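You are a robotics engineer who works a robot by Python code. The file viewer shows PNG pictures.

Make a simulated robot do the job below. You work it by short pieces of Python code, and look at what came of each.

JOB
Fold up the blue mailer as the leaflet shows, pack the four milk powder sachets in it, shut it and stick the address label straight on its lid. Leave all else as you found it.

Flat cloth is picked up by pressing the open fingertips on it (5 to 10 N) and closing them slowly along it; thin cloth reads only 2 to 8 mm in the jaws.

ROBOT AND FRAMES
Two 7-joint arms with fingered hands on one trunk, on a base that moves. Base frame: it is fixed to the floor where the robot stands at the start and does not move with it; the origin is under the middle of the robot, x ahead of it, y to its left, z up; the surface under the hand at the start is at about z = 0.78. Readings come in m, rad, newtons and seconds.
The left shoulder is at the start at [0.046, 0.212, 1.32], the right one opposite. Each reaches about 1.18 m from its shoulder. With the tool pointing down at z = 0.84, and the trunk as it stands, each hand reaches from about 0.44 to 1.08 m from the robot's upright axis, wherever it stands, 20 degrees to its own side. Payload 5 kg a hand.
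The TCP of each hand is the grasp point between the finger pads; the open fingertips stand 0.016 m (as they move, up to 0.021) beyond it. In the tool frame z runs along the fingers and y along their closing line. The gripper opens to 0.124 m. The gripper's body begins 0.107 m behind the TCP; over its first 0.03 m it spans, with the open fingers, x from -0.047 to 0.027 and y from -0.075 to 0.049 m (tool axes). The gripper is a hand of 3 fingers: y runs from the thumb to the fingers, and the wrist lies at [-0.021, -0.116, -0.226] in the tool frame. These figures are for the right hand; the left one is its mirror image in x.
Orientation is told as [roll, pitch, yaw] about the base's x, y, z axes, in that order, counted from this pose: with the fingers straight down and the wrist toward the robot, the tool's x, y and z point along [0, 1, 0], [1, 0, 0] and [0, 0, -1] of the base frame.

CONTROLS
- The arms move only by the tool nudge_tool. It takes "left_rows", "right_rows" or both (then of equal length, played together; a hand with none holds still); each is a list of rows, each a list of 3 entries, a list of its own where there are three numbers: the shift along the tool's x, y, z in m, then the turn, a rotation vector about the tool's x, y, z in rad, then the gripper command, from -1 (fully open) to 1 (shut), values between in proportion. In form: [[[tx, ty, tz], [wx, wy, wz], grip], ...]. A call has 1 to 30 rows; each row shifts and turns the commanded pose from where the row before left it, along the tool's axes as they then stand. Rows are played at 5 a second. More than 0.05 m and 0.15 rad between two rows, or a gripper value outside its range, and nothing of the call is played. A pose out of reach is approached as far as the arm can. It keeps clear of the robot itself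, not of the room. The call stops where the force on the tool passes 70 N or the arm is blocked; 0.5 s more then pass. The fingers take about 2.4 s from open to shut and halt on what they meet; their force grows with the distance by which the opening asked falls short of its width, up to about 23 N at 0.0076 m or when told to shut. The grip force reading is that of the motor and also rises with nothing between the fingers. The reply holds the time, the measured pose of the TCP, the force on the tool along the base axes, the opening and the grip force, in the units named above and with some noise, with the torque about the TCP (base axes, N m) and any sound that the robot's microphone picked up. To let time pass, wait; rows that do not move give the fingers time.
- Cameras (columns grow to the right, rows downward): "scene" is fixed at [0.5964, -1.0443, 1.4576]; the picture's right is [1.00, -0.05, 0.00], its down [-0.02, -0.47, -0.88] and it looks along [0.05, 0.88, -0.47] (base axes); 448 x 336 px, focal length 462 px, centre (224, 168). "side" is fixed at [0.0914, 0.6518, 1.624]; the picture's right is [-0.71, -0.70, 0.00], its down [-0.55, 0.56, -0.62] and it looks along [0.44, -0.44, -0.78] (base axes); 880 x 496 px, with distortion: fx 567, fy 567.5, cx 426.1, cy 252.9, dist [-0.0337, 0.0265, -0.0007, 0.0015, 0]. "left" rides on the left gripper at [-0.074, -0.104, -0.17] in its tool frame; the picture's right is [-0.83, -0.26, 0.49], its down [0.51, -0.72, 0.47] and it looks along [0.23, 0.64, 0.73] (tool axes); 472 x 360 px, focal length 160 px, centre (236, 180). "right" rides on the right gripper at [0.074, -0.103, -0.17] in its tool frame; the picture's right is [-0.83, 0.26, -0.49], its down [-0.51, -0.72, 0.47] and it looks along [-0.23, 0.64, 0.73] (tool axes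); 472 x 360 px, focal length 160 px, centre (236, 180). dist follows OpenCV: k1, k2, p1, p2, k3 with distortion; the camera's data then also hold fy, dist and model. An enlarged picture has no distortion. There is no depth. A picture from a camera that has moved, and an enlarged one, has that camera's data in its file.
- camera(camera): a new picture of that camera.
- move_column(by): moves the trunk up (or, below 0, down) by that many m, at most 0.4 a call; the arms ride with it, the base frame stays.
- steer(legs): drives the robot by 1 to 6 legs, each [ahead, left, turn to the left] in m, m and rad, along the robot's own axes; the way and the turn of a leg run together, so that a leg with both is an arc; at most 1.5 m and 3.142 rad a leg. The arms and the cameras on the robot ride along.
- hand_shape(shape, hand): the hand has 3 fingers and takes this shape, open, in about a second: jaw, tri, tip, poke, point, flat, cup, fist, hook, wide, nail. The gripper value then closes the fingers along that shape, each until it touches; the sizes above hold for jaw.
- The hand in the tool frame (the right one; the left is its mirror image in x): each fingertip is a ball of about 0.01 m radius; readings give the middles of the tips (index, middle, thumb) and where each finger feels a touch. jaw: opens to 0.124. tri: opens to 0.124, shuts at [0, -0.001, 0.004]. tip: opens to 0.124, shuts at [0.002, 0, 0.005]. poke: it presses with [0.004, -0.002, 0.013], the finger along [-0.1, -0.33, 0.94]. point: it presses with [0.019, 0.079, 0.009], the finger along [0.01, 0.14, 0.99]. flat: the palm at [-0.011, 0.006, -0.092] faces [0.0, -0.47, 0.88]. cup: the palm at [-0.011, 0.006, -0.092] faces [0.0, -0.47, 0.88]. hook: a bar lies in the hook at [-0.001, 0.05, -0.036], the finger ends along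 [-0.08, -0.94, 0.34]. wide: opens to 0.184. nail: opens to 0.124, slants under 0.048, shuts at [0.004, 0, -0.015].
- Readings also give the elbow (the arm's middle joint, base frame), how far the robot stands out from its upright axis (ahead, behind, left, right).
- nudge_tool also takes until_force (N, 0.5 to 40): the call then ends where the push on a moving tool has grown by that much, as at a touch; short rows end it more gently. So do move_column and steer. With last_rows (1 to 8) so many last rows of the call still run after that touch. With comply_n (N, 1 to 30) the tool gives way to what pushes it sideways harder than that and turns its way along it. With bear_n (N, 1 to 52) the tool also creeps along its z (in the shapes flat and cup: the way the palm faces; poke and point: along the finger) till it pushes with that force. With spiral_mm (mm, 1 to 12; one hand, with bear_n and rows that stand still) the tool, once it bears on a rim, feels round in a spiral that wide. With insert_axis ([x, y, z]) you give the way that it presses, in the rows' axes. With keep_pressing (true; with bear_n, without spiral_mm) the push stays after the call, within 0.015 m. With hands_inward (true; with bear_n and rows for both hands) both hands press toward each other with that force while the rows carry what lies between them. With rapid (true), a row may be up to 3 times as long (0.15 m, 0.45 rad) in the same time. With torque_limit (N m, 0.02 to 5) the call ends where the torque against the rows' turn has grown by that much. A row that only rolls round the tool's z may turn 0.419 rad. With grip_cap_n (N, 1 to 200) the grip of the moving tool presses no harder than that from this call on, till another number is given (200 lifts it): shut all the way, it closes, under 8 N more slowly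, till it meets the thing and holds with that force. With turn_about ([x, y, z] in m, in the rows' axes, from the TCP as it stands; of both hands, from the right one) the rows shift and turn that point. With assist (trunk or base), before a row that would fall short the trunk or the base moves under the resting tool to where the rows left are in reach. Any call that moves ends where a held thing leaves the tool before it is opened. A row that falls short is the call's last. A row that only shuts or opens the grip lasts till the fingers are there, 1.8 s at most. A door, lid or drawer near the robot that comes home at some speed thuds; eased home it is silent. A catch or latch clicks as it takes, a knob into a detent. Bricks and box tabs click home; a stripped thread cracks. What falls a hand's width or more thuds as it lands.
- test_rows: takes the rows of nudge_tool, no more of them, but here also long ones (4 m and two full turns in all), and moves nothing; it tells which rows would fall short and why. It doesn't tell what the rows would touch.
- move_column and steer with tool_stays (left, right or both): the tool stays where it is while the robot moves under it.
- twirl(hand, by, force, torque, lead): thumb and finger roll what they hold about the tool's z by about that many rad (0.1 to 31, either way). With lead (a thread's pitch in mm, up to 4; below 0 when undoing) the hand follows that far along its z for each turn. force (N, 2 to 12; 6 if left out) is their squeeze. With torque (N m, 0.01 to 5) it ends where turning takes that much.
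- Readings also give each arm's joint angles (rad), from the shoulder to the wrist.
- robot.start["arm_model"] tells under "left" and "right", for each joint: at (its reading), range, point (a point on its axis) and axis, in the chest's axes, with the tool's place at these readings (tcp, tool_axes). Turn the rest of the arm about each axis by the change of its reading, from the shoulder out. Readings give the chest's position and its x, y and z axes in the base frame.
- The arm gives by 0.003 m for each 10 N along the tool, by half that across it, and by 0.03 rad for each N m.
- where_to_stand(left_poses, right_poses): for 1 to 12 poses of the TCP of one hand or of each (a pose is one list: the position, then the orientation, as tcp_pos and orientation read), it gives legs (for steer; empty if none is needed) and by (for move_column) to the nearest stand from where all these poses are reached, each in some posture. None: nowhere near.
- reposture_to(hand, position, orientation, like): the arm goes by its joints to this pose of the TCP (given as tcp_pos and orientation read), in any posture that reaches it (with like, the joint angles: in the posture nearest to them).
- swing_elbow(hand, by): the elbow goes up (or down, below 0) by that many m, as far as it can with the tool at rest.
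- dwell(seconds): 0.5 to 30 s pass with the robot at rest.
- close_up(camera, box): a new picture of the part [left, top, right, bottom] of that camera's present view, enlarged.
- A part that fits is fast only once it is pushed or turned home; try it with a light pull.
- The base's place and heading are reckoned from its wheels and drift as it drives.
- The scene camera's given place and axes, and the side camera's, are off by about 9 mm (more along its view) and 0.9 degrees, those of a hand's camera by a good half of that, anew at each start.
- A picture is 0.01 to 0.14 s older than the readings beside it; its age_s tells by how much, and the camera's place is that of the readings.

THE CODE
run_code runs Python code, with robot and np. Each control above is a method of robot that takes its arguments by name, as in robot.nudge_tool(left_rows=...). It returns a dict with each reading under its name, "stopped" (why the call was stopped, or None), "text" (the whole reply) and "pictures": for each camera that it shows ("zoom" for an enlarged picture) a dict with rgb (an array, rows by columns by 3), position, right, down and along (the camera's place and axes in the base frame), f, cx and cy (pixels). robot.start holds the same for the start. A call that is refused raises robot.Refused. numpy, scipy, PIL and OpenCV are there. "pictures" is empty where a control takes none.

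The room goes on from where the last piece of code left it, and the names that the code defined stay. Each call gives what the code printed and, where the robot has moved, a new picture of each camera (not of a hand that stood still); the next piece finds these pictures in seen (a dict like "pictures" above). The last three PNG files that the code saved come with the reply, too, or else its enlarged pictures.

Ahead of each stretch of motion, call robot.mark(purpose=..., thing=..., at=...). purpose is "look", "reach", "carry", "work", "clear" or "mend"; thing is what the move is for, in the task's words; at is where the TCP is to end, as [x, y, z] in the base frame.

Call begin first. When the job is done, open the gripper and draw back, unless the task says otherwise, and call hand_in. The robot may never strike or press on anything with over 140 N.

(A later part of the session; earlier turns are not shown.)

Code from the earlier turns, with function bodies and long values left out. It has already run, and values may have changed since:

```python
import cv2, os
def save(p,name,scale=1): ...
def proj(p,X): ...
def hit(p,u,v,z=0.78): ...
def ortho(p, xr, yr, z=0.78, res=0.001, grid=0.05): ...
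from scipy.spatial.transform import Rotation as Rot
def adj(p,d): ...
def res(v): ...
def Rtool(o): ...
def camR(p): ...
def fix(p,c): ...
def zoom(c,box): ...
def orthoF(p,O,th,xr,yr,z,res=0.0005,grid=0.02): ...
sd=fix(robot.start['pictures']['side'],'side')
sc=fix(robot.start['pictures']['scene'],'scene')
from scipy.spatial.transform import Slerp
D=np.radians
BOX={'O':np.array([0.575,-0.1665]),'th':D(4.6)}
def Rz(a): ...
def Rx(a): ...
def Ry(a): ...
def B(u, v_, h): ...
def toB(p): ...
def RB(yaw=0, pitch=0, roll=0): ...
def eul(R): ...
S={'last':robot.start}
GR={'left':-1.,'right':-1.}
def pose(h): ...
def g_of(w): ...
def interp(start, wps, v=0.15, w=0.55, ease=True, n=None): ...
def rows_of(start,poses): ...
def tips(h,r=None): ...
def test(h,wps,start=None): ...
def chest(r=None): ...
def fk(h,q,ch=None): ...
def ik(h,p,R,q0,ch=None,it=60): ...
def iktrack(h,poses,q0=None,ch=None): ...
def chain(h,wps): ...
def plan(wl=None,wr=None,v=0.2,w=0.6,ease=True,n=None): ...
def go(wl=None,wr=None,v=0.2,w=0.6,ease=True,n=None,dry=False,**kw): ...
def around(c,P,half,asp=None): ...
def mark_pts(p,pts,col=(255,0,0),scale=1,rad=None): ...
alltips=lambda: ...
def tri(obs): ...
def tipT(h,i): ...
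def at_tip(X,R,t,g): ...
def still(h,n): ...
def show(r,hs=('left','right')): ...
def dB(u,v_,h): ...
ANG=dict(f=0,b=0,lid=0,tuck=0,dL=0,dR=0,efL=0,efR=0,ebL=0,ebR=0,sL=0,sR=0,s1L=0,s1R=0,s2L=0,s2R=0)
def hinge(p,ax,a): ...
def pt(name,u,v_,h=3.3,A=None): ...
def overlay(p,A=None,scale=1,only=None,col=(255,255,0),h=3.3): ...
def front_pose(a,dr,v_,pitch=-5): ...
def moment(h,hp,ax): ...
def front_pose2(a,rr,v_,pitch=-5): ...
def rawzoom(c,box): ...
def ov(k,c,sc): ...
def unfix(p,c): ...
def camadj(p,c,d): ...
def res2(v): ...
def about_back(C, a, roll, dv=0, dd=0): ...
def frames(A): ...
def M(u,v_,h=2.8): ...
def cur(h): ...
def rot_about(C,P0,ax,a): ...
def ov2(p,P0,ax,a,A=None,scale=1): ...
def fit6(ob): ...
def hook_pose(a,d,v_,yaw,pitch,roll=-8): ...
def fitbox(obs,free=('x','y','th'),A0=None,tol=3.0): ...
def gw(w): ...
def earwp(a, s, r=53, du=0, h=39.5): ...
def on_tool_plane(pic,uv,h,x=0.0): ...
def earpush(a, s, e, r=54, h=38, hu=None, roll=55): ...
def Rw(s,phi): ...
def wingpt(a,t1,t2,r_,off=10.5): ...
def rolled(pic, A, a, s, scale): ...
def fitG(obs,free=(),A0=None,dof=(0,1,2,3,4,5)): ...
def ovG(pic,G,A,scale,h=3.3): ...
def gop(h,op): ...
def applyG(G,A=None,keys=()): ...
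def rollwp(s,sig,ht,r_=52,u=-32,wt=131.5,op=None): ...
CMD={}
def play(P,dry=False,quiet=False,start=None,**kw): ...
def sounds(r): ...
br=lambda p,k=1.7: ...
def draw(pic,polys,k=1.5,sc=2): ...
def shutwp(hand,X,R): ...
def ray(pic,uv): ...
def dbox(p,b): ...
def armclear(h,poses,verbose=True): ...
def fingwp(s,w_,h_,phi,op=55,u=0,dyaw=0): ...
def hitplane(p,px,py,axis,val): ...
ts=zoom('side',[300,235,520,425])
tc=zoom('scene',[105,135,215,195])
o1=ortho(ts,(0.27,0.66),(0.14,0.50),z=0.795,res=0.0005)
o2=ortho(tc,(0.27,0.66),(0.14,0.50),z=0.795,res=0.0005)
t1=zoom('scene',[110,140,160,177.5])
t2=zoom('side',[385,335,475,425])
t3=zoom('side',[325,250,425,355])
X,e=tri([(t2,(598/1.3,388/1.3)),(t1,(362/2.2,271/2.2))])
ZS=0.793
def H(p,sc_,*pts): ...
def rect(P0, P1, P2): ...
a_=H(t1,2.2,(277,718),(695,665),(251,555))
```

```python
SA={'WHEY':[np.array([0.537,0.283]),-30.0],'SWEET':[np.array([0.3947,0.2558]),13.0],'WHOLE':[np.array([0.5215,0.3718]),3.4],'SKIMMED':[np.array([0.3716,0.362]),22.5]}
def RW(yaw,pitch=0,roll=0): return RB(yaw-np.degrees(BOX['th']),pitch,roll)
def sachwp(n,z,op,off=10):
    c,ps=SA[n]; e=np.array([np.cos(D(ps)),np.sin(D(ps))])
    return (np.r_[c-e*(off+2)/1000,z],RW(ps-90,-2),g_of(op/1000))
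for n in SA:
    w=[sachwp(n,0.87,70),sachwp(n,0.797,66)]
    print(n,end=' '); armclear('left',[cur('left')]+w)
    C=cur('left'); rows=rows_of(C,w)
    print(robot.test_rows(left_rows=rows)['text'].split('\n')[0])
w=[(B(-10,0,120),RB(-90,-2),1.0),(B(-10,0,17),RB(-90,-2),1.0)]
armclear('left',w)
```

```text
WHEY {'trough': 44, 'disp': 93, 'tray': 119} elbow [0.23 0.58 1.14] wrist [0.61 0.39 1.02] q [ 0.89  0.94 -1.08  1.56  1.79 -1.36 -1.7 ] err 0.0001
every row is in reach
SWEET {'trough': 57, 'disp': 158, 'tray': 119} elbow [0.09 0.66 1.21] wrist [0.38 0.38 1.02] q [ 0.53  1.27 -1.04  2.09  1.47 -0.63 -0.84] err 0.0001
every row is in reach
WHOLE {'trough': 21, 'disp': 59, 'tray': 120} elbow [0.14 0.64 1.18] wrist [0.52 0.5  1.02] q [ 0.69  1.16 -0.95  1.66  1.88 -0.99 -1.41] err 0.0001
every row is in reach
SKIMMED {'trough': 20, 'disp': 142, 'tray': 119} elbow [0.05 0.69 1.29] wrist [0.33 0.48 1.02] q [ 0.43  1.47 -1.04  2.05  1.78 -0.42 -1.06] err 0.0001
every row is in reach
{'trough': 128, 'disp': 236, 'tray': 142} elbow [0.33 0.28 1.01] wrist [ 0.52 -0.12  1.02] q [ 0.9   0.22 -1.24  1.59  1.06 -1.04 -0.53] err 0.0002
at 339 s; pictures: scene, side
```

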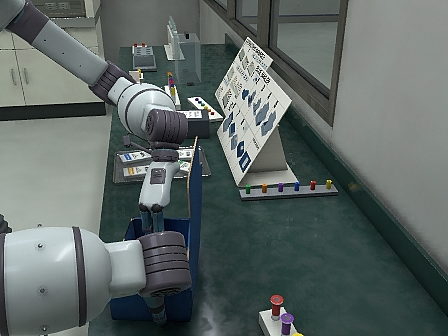

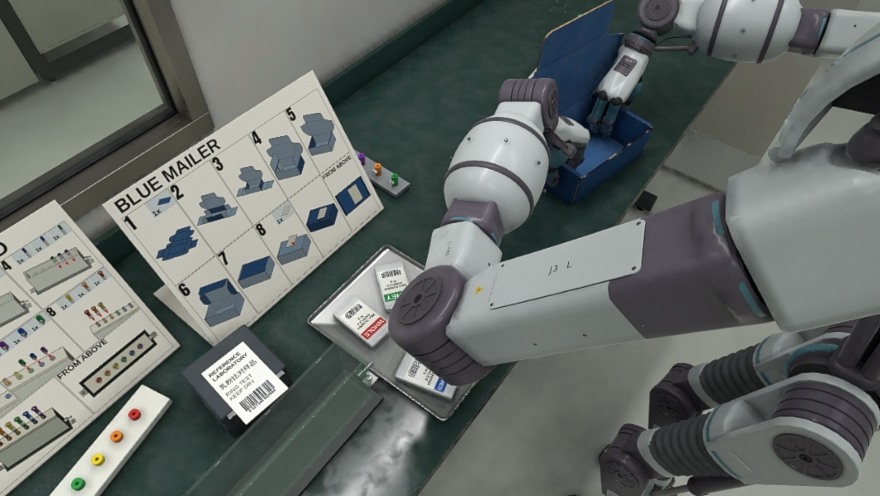

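```python
p,R=pose('left'); C=(p,R,1.0)
w=[(p+dB(0,0,1),R,g_of(0.030)),(p+dB(0,0,30),R,g_of(0.042)),(B(-25,124,112),RB(-92,-2),g_of(0.05))]
robot.mark(purpose='clear',thing='left wall of the blue mailer',at=w[-1][0].tolist())
P=[(p,R,g_of(0.02)),w[0]]+interp(w[0],w[1:],n=5)
r=play({'left':P},start={'left':C}); sounds(r)
p2=zoom('side',[440,0,700,260]); save(p2,'b.png',1.3)
pr=zoom('right',[170,50,350,230]); save(br(pr,1.8),'a.png',2)
```

```text
t 342.1 stopped: None
  left box [-23.5 123.9  98.9] ori [ -0.3  -1.7 -96.2] F(box) [-0.5 -1.   0. ] w 0.0499 gf 0.1 idx [-34.   89.   94.8] thumb [-22.9 159.8  94.5]
   {'right_still pressing with': 24}
at 342 s; pictures: scene, left, side, b.png, a.png
```

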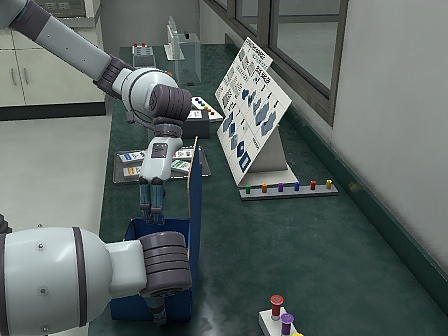

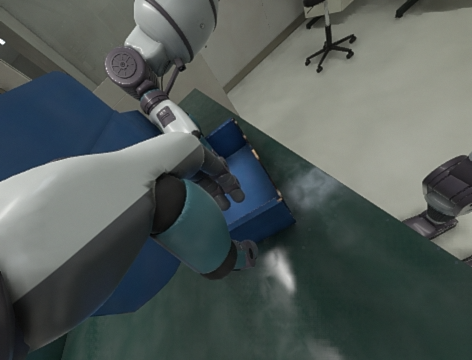

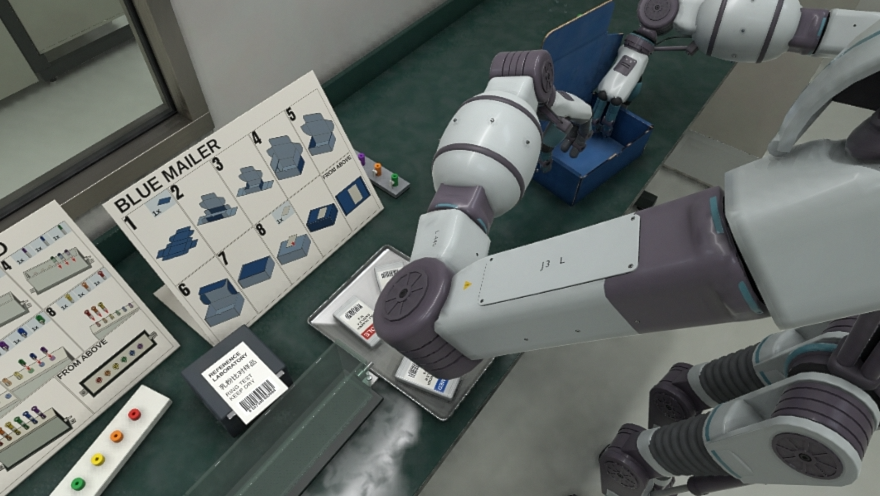

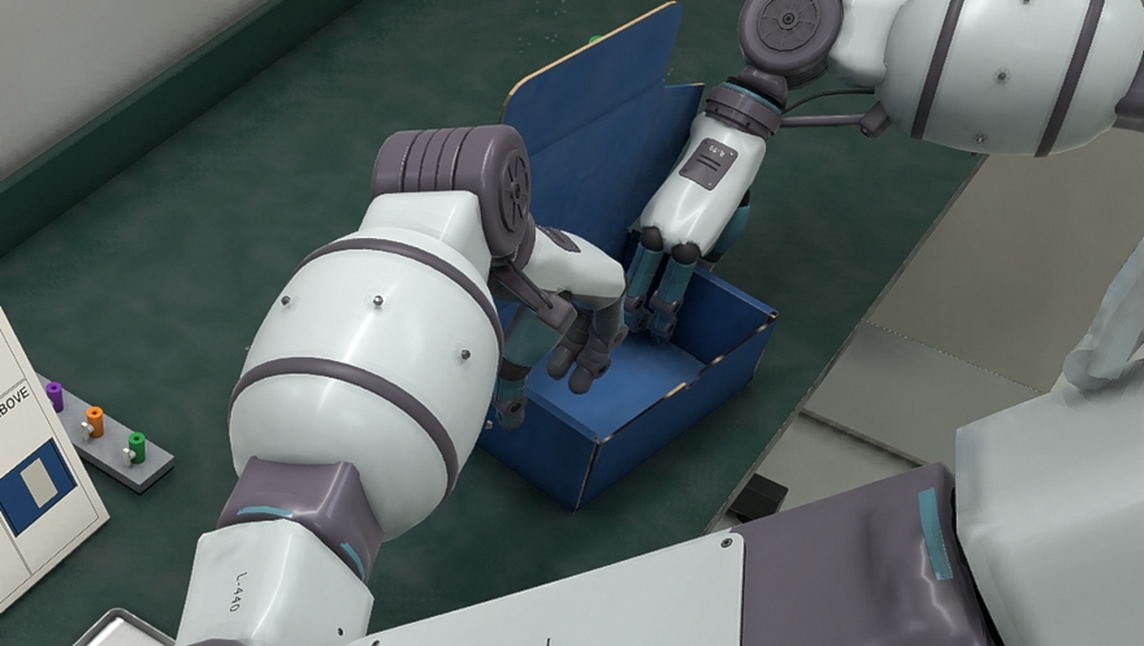

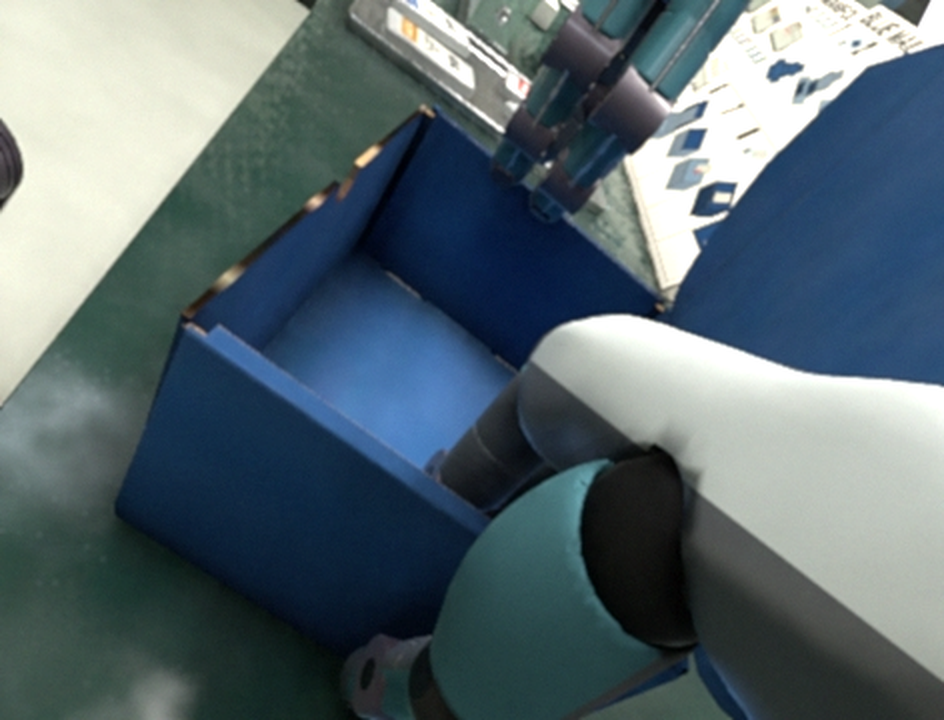

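```python
p,R=pose('right'); CR=(p-np.array([0,0,0.0105]),R,1.0)
PR=[(p-np.array([0,0,0.002]),R,1.0),(p+np.array([0,0,0.001]),R,gw(22)),(p+np.array([0,0,0.003]),R,gw(36)),(p+np.array([0,0,0.010]),R,gw(42))]
wr=[(B(12,-119,75),RB(90,-2),gw(46)),(B(2,-124,122),RB(88,-2),gw(46)),(B(-20,-195,165),RB(72,-2),gw(46))]
PR=PR+interp(PR[-1],wr,n=12)
wl=[(B(-25,140,122),RB(-93,-2),g_of(0.054)),(B(-22,330,125),RB(-103,-2),g_of(0.064)),sachwp('WHEY',0.855,68)]
CL=cur('left'); PL=interp(CL,wl,n=16)
robot.mark(purpose='reach',thing='milk powder sachet (whey)',at=wl[-1][0].tolist())
r=play({'left':PL,'right':PR},start={'left':CL,'right':CR}); sounds(r)
CMD['right']=None
pl=zoom('left',[150,120,350,300]); save(br(pl,1.2),'c.png',2)
p1=zoom('scene',[90,120,323,335]); p2=zoom('side',[440,0,700,260])
save(p1,'a.png',2); save(p2,'b.png',1.3)
```

```text
t 346.3 stopped: None
  left box [-13.  531.9  76.3] ori [  -0.1   -1.8 -120. ] F(box) [ 0.4  0.5 -0.2] w 0.0661 gf 0.1 idx [-39.6 497.6  72.9] thumb [  6.2 571.7  71.2]
  right box [ -20.2 -193.1  163.1] ori [-0.1 -1.7 67.6] F(box) [0.6 0.4 0.4] w 0.0442 gf 0.1 idx [ -18.2 -159.2  159.8] thumb [ -30.6 -225.4  158.7]
at 346 s; pictures: scene, right, left, side, c.png, a.png, b.png
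```

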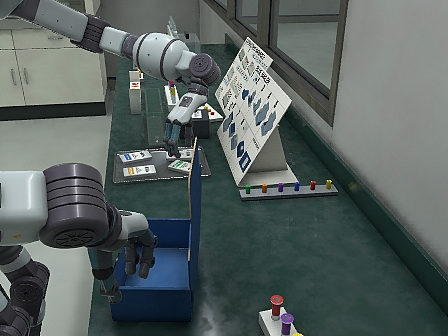

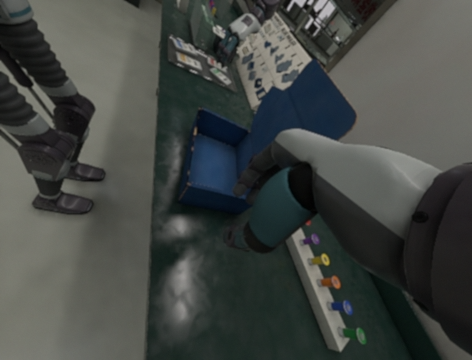

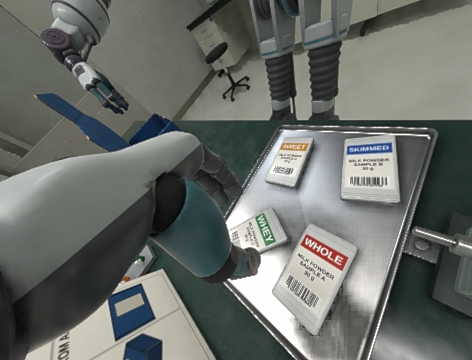

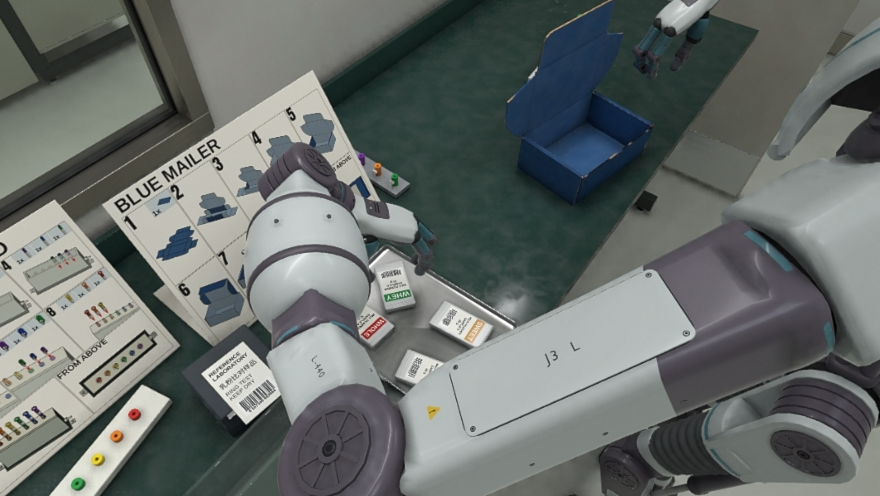

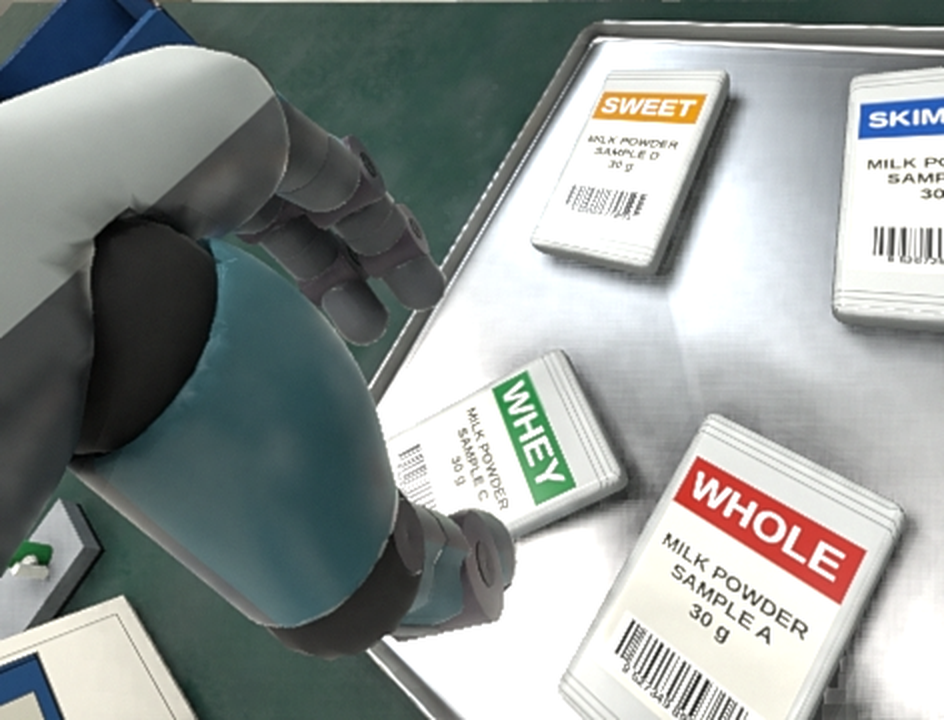

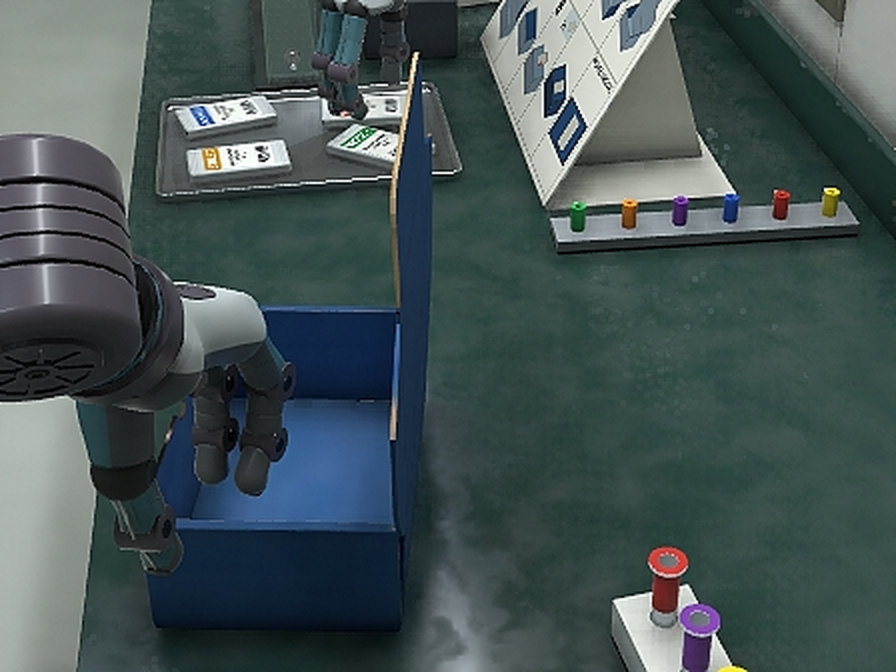

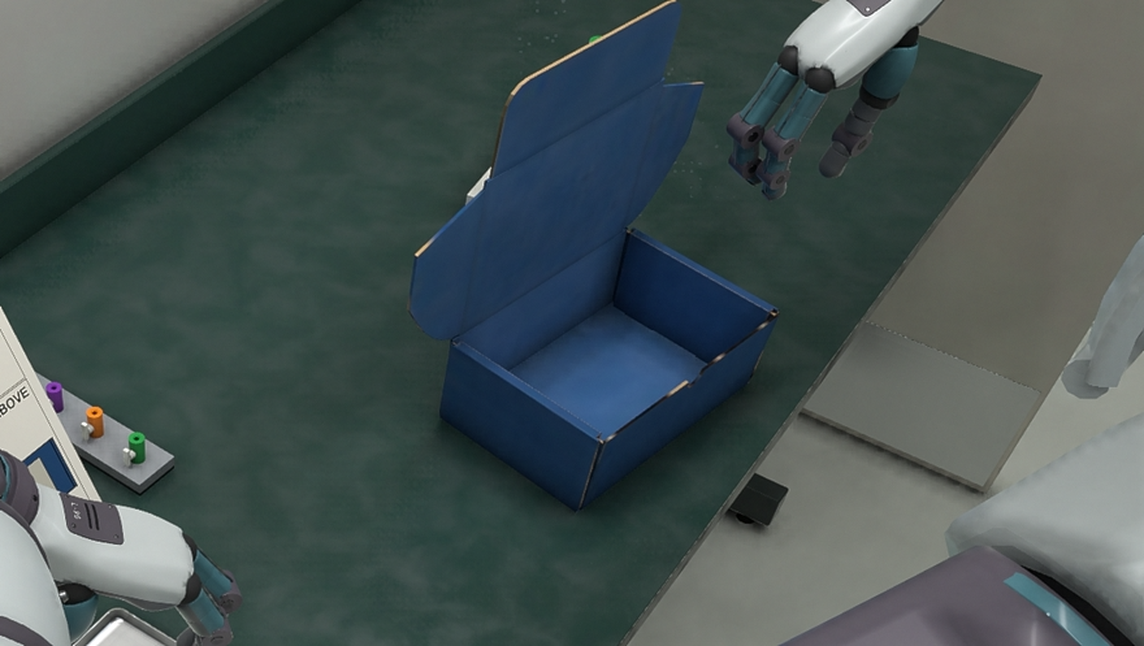

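```python
obs=[(p2,1.3,'dL',M(274,181),(416,255)),(p2,1.3,'dR',M(274,-181),(703,83)),(p2,1.3,'f',M(-156,117),(604,441)),(p2,1.3,'b',M(157,117),(452,341)),(p2,1.3,'f',M(-156,-117),(778,314)),(p2,1.3,'floor',M(-77,121,0),(578,511)),(p2,1.3,'floor',M(77,121,0),(440,415)),
(p1,2,'floor',M(-76,-121,0),(154,628)),(p1,2,'floor',M(77,-121,0),(401,630)),(p1,2,'dR',M(274,-181),(399,212))]
G,A=fitG(obs[:-1],free=('f','b','lid'),dof=(0,1,5)); applyG(G,A,('f','b','lid')); ANG.update(sL=90,s1L=90,s2L=90,efL=90,ebL=90); print(BOX)
pl=zoom('left',[200,100,472,345])
def sview(p,z=0.795,names=None,tipz=None):
    xr,yr,res=(0.29,0.62),(0.18,0.46),0.0004
    im=ortho(p,xr,yr,z=z,res=res); px=lambda q:(int((yr[1]-q[1])/res),int((xr[1]-q[0])/res))
    for n in names or SA:
        c,ps=SA[n]; e=np.array([np.cos(D(ps)),np.sin(D(ps))]); f=np.array([-e[1],e[0]])
        cv2.polylines(im,[np.array([px(c+a*e*0.049+b*f*0.027) for a,b in((1,1),(1,-1),(-1,-1),(-1,1))],np.int32)],True,(255,0,0),1,cv2.LINE_AA)
        P,R,g=sachwp(n,0.797,66,OFF[n])
        for t in np.array(S['last']['left_fingertips']): cv2.circle(im,px(P+R@t),int(0.0098/res),(0,0,255),1,cv2.LINE_AA)
    return im
OFF={'WHEY':6,'SWEET':10,'WHOLE':10,'SKIMMED':24}
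sd2=zoom('side',[320,240,520,420])
save(np.hstack([sview(pl),sview(sd2)]),'a.png'); print(S['last']['left_fingertips'])
```

```text
pose [-0.6 -2.2  0.   0.   0.   1.1] {'f': 87.4, 'b': 85.8, 'lid': 3.8} rms 1.29 max 3.3 6
{'O': array([ 0.49857147, -0.24401268]), 'th': np.float64(-0.058718189025395905)}
[[-0.0091, 0.0422, 0.0047], [0.0161, 0.0432, 0.0057], [0.0001, -0.0444, 0.0037]]
at 346 s; pictures: a.png
```

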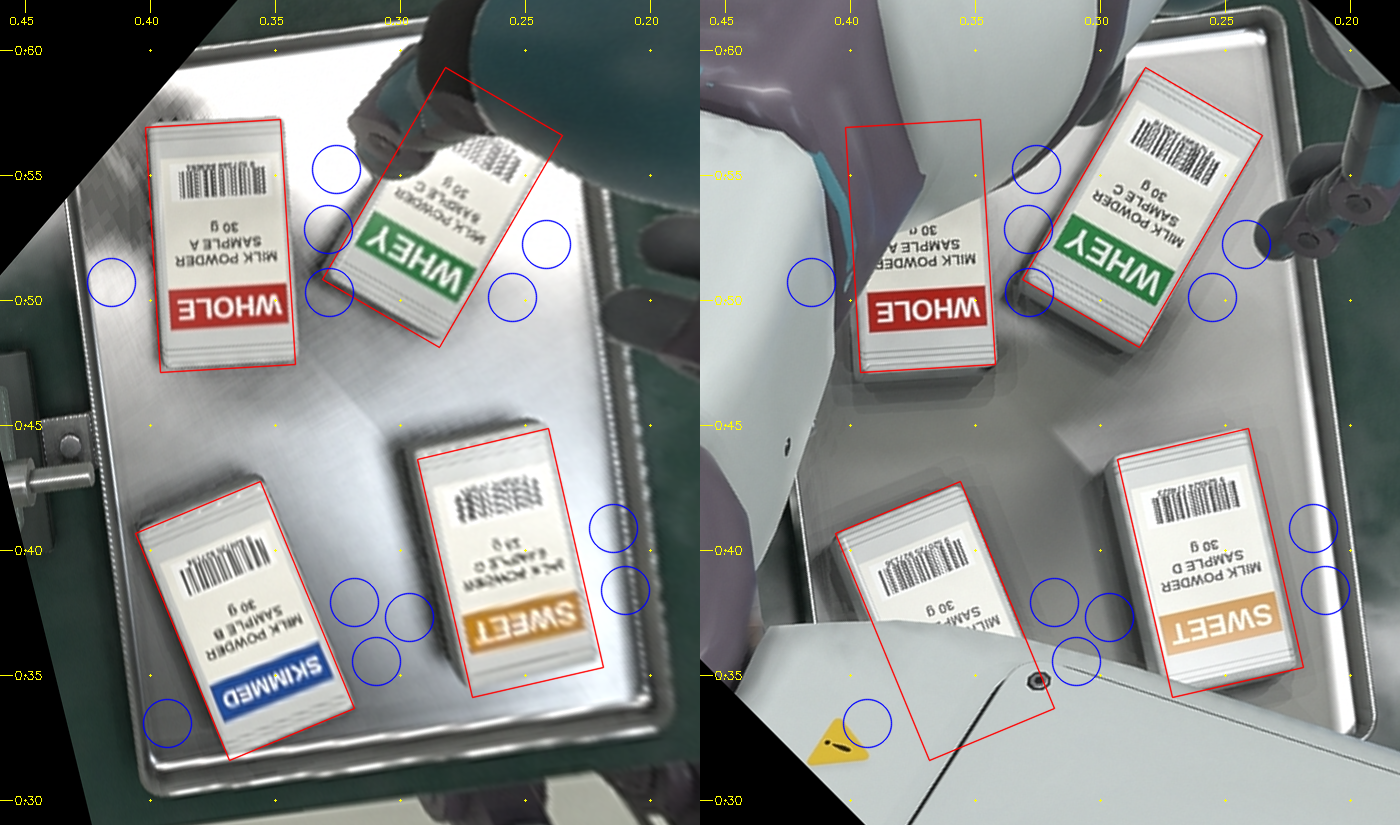

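```python
SA['SWEET'][0]=SA['SWEET'][0]+np.array([0.0012,0.0016]); OFF['SKIMMED']=20
w=sachwp('WHEY',0.8045,66,OFF['WHEY'])
robot.mark(purpose='reach',thing='milk powder sachet (whey)',at=sachwp('WHEY',0.797,66,OFF['WHEY'])[0].tolist())
C=cur('left'); w=(w[0],w[1],C[2])
r=play({'left':interp(C,[w],n=5)},start={'left':C})
if not r['stopped']:
    w2=(w[0]-np.array([0,0,0.0115]),w[1],w[2])
    r=play({'left':interp(w,[w2],n=5,ease=False)},start={'left':w},until_force=4)
print(r['left_tcp_pos'],tips('left').round(4))
pl=zoom('left',[150,120,350,300]); save(br(pl,1.0),'c.png',2)
```

```text
t 347.7 stopped: None
  left box [ -2.1 530.2  23.8] ori [  -0.2   -2.4 -120.1] F(box) [ 0.6  0.1 -0.2] w 0.0662 gf 0.1 idx [-29.3 496.5  20.9] thumb [ 17.9 569.6  18.2]
t 348.8 stopped: stopped in row 3 (left hand): the force on the tool changed by as much as was asked; the commanded pose now lies on the row's line, as far along as the tool got
  left box [ -1.5 530.9  22.3] ori [  -0.2   -2.2 -120. ] F(box) [ 0.4 -0.1  1.6] w 0.0683 gf 0.2 idx [-28.7 497.2  19.3] thumb [ 18.7 571.3  16.4]
    touch [None, None, [15.6, 577.2, 4.8]]
[0.5282, 0.2861, 0.8023] [[0.4991 0.254  0.7993]
 [0.5204 0.2405 0.7982]
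 [0.5508 0.3252 0.7964]]
at 349 s; pictures: scene, left, side, c.png
```

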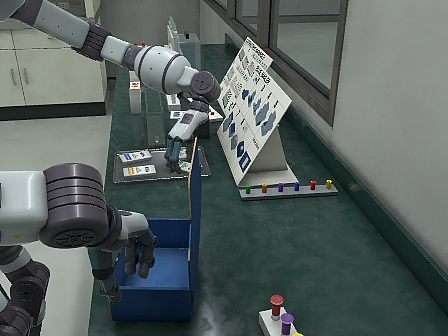

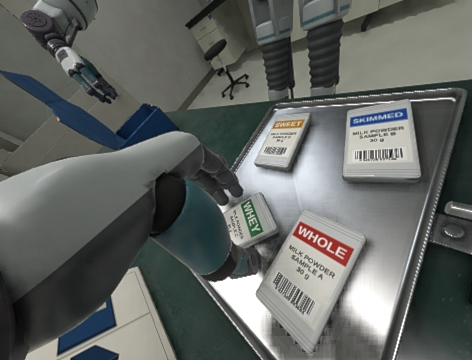

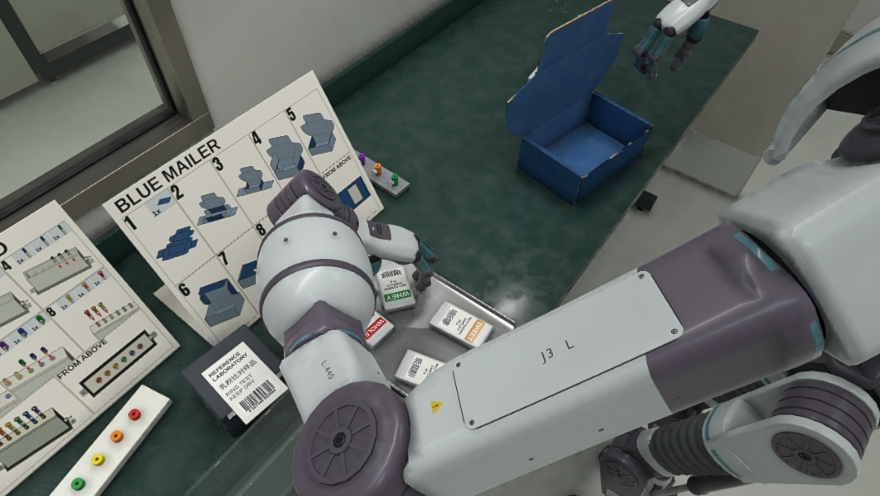

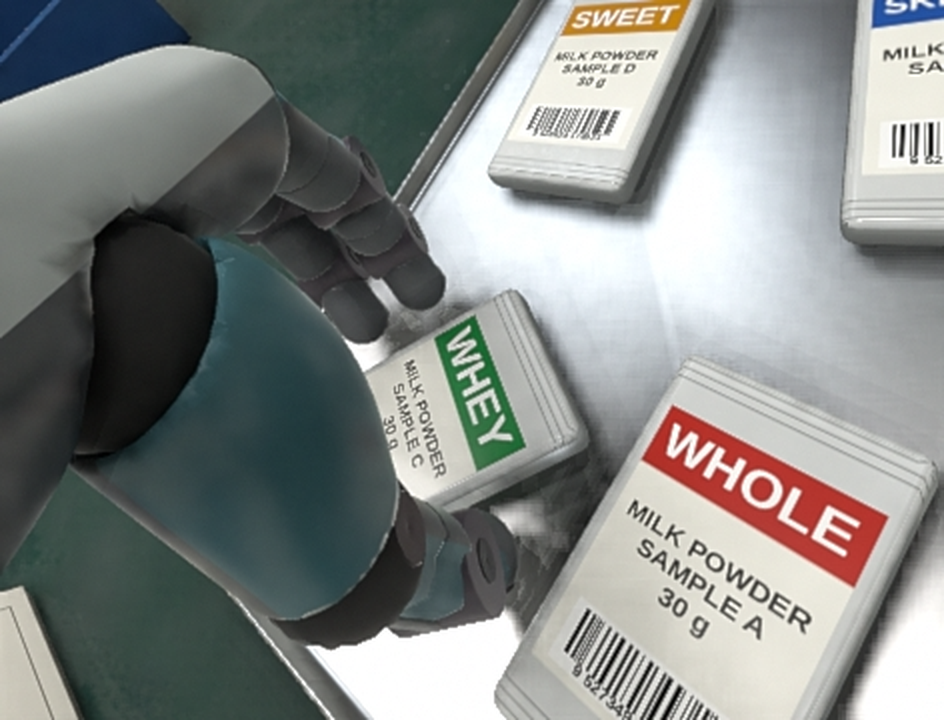

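```python
p,R=pose('left'); C=(p,R,GR['left']); th_=tips('left')[2]
X=sachwp('WHEY',0.7998,66,OFF['WHEY']); R2=RW(SA['WHEY'][1]-90,0.5)
X=(X[0],R2,g_of(0.060)); print((X[0]+np.array(S['last']['left_fingertips'])@R2.T).round(4))
P=[X,(X[0],R2,g_of(0.052)),(X[0],R2,g_of(0.044)),(X[0],R2,g_of(0.040)),(X[0],R2,g_of(0.040))]
r=play({'left':P},start={'left':C},grip_cap_n=11)
print(r['left_tcp_pos'],tips('left').round(4))
pl=zoom('left',[150,120,350,300]); save(br(pl,1.0),'c.png',2)
```

```text
[[0.5011 0.255  0.7947]
 [0.5224 0.2416 0.7937]
 [0.5528 0.3263 0.7961]]
t 350.3 stopped: None
  left box [  2.2 531.6  19.9] ori [   0.1    0.1 -120.1] F(box) [-0.2 -1.   1.9] w 0.0512 gf 10.7 idx [-21.5 505.1  15.1] thumb [ 17.9 563.5  17. ]
    touch [[-20.5, 509.3, 11.8], [4.0, 499.2, 14.6], [14.6, 556.6, 15.3]]
   {'left_mean force': [-0.12, -1.14, 2.28], 'right_mean force': [0.32, -0.13, -0.07]}
[0.532, 0.2865, 0.7999] [[0.5067 0.2615 0.7951]
 [0.528  0.2475 0.7942]
 [0.5495 0.3175 0.797 ]]
at 350 s; pictures: scene, left, side, c.png
```

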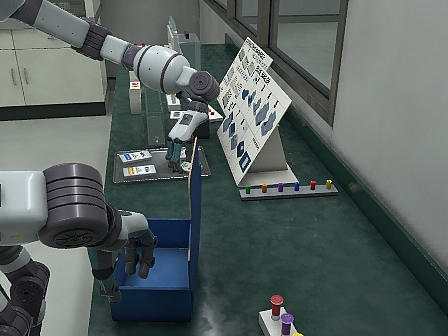

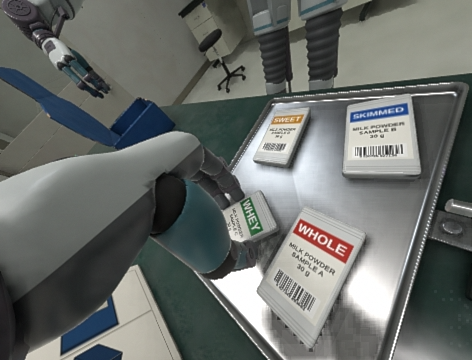

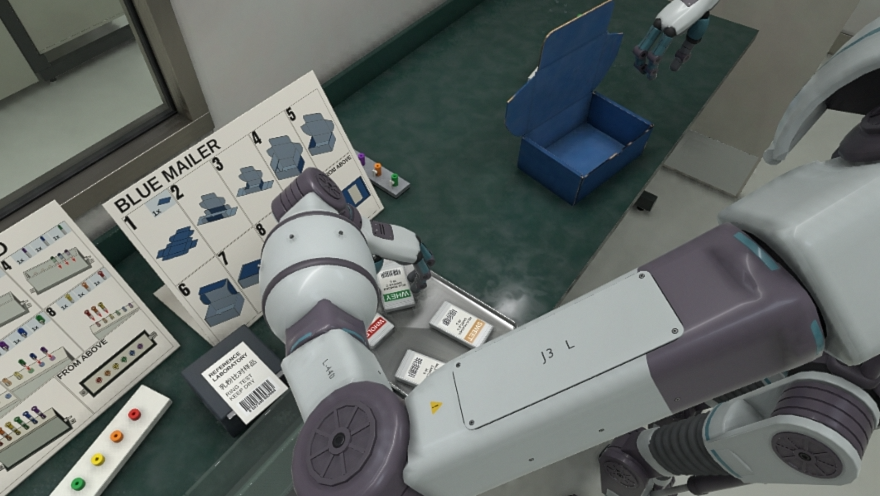

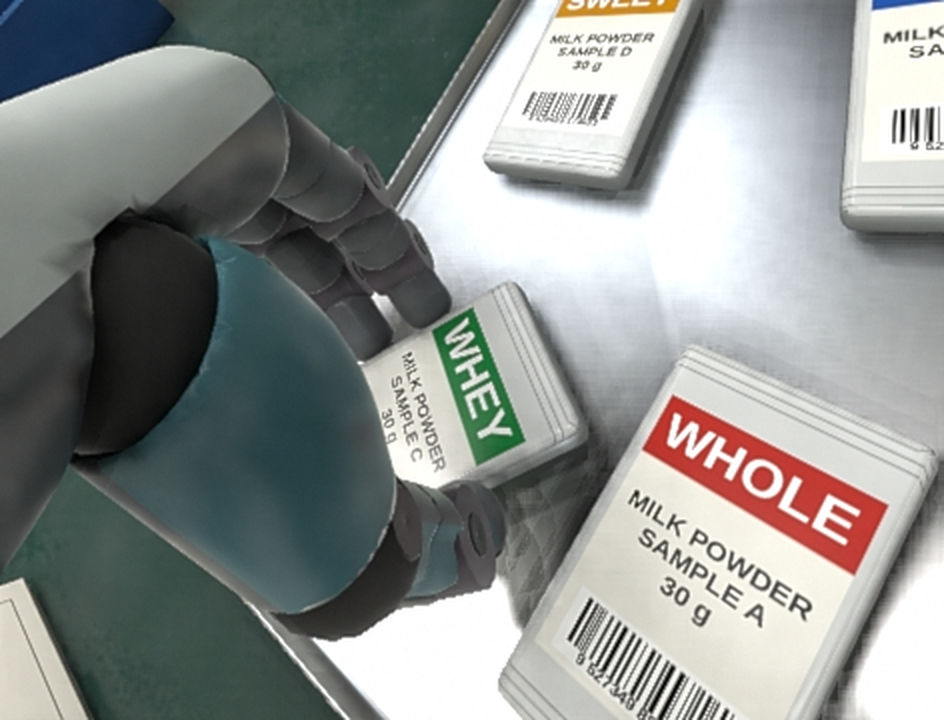

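```python
def carry(hz,u=-8,v_=0,via=None):
    C=cur('left'); g=C[2]; Rb=RB(-90,0.5)
    b0=toB(C[0]); sl=Slerp([0,1],Rot.from_matrix([C[1],Rb]))
    w=[(C[0]+np.array([0,0,0.022]),C[1],g),(C[0]+np.array([0,-0.03,0.075]),sl(0.1).as_matrix(),g),
       (B(0.5*(b0[0]+u)-4,270,128),sl(0.6).as_matrix(),g),(B(u-2,90,124),sl(0.95).as_matrix(),g),(B(u,v_+10,98),Rb,g),(B(u,v_,hz+5),Rb,g)]
    robot.mark(purpose='carry',thing='milk powder sachet',at=B(u,v_,hz).tolist())
    P=interp(C,w,v=0.17)
    r=play({'left':P},start={'left':C})
    return r
r=carry(17.4); sounds(r)
pr=zoom('right',[170,80,290,220]); save(br(pr,1.6),'a.png',2)
pl=zoom('left',[150,120,350,300]); save(br(pl,1.3),'c.png',2)
```

```text
t 355.2 stopped: None
  left box [-7.4  0.7 20.2] ori [  0.2   1.  -93.3] F(box) [0.4 0.7 1.4] w 0.0501 gf 10.7 idx [-16.7 -33.6  14.9] thumb [-7.7 36.9 16.9]
    touch [[-16.2, -28.9, 13.1], [8.7, -27.3, 15.3], [-7.9, 27.9, 16.3]]
at 355 s; pictures: scene, left, side, a.png, c.png
```

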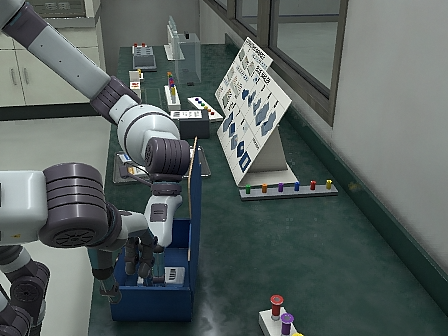

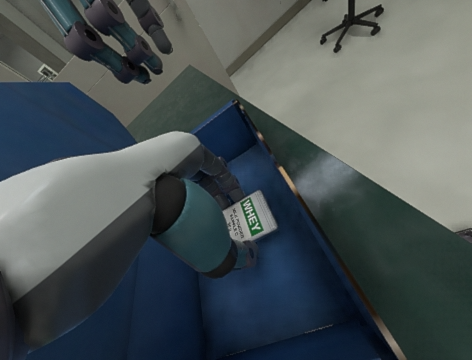

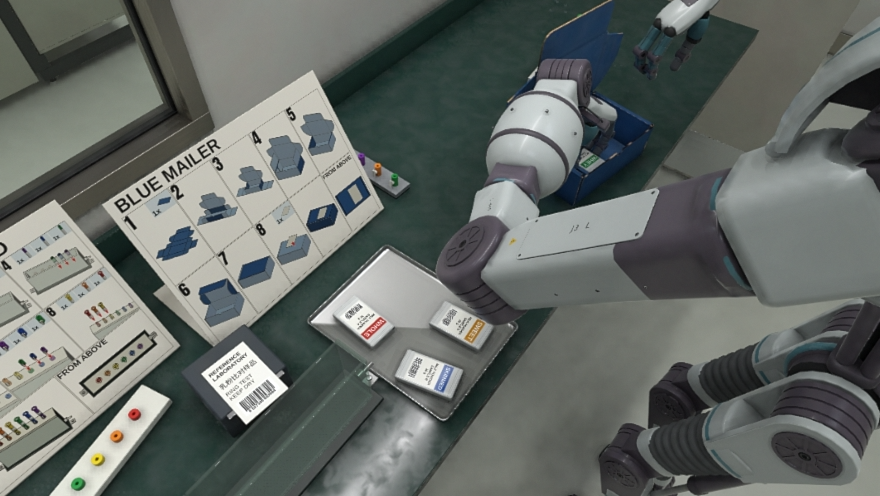

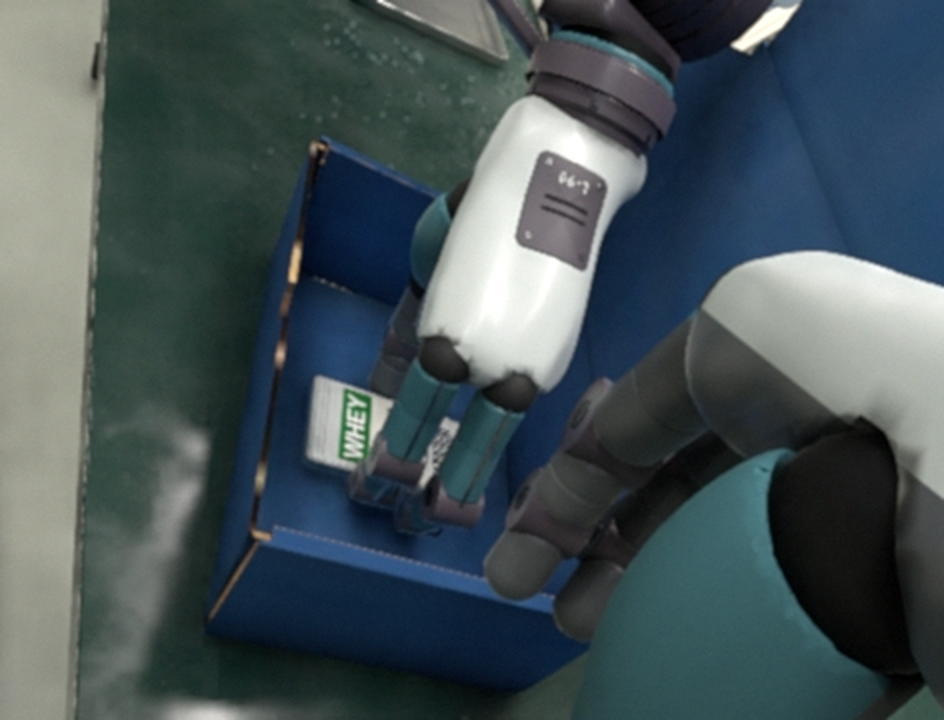

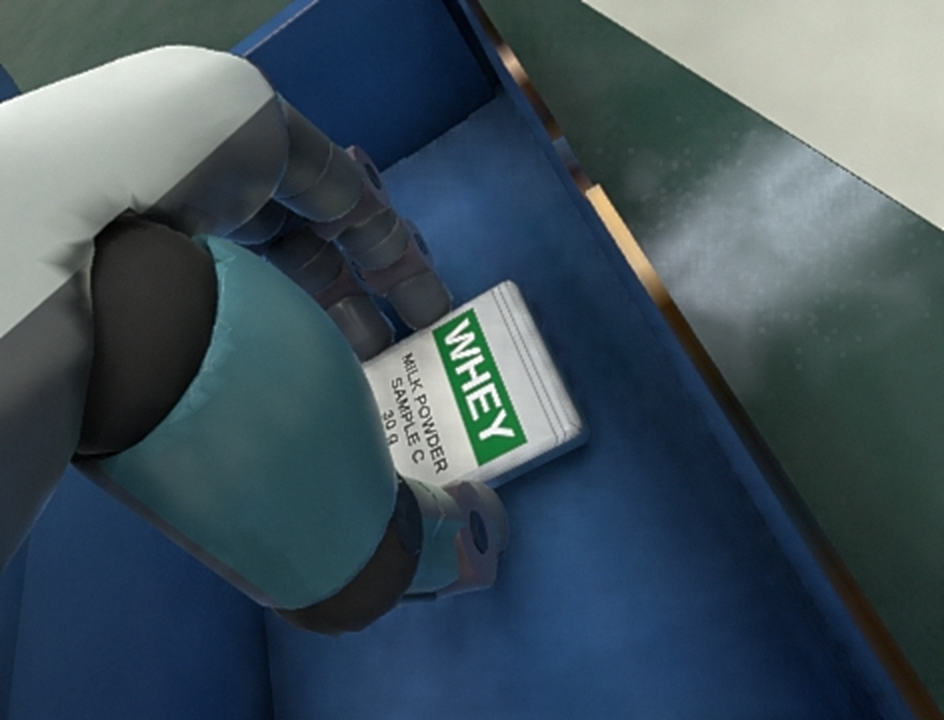

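```python
def setdown(d=6):
    C=CMD['left']; X=(C[0]-np.array([0,0,d/1000]),C[1],C[2])
    r=play({'left':interp(C,[X],n=3,ease=False)},start={'left':C},until_force=3); return r
def leave_to(n,op=66):
    C=cur('left'); p,R=pose('left'); g=g_of(0.066); b=toB(p)
    T_=sachwp(n,0.8005,op,OFF[n]); R2=RW(SA[n][1]-90,0.3); T_=(T_[0],R2,g_of(op/1000)); sl=Slerp([0,1],Rot.from_matrix([R,R2]))
    P=[(p+np.array([0,0,0.0005]),R,g_of(0.060)),(p+np.array([0,0,0.002]),R,g),(p+np.array([0,0,0.008]),R,g)]
    w=[(B(b[0],b[1]+6,85),R,g),(B(b[0]-4,85,124),sl(0.05).as_matrix(),g),(B(0.5*(b[0]+toB(T_[0])[0]),290,128),sl(0.55).as_matrix(),T_[2]),(T_[0]+np.array([0,-0.025,0.07]),sl(0.95).as_matrix(),T_[2]),(T_[0]+np.array([0,0,0.028]),R2,T_[2])]
    robot.mark(purpose='reach',thing='milk powder sachet (%s)'%n.lower(),at=T_[0].tolist())
    P=P+interp(P[-1],w,v=0.2)
    r=play({'left':P},start={'left':C}); return r,T_
r=setdown()
r,T_=leave_to('SWEET',64); sounds(r)
pl=zoom('left',[150,100,400,330]); save(sview(pl,names=['SWEET','SKIMMED']),'c.png')
pr=zoom('right',[170,80,290,220]); save(br(pr,1.6),'a.png',2)
```

```text
t 356.1 stopped: stopped in row 2 (left hand): the force on the tool changed by as much as was asked; the commanded pose now lies on the row's line, as far along as the tool got
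  left box [-7.6  0.5 20.2] ori [  0.2   1.  -93.3] F(box) [-0.4 -0.2  1.1] w 0.0502 gf 11.4 idx [-16.8 -33.8  14.9] thumb [-7.9 36.7 16.9]
    touch [[-17.1, -27.8, 14.1], [8.5, -26.9, 14.5], [-7.8, 28.4, 16.1]]
t 361.5 stopped: None
  left box [-142.7  492.    47.5] ori [ -0.1   0.1 -77. ] F(box) [0.3 0.4 0.1] w 0.0643 gf 0.0 idx [-139.   449.4   42.8] thumb [-154.6  533.8   43.5]
at 361 s; pictures: scene, left, side, c.png, a.png
```

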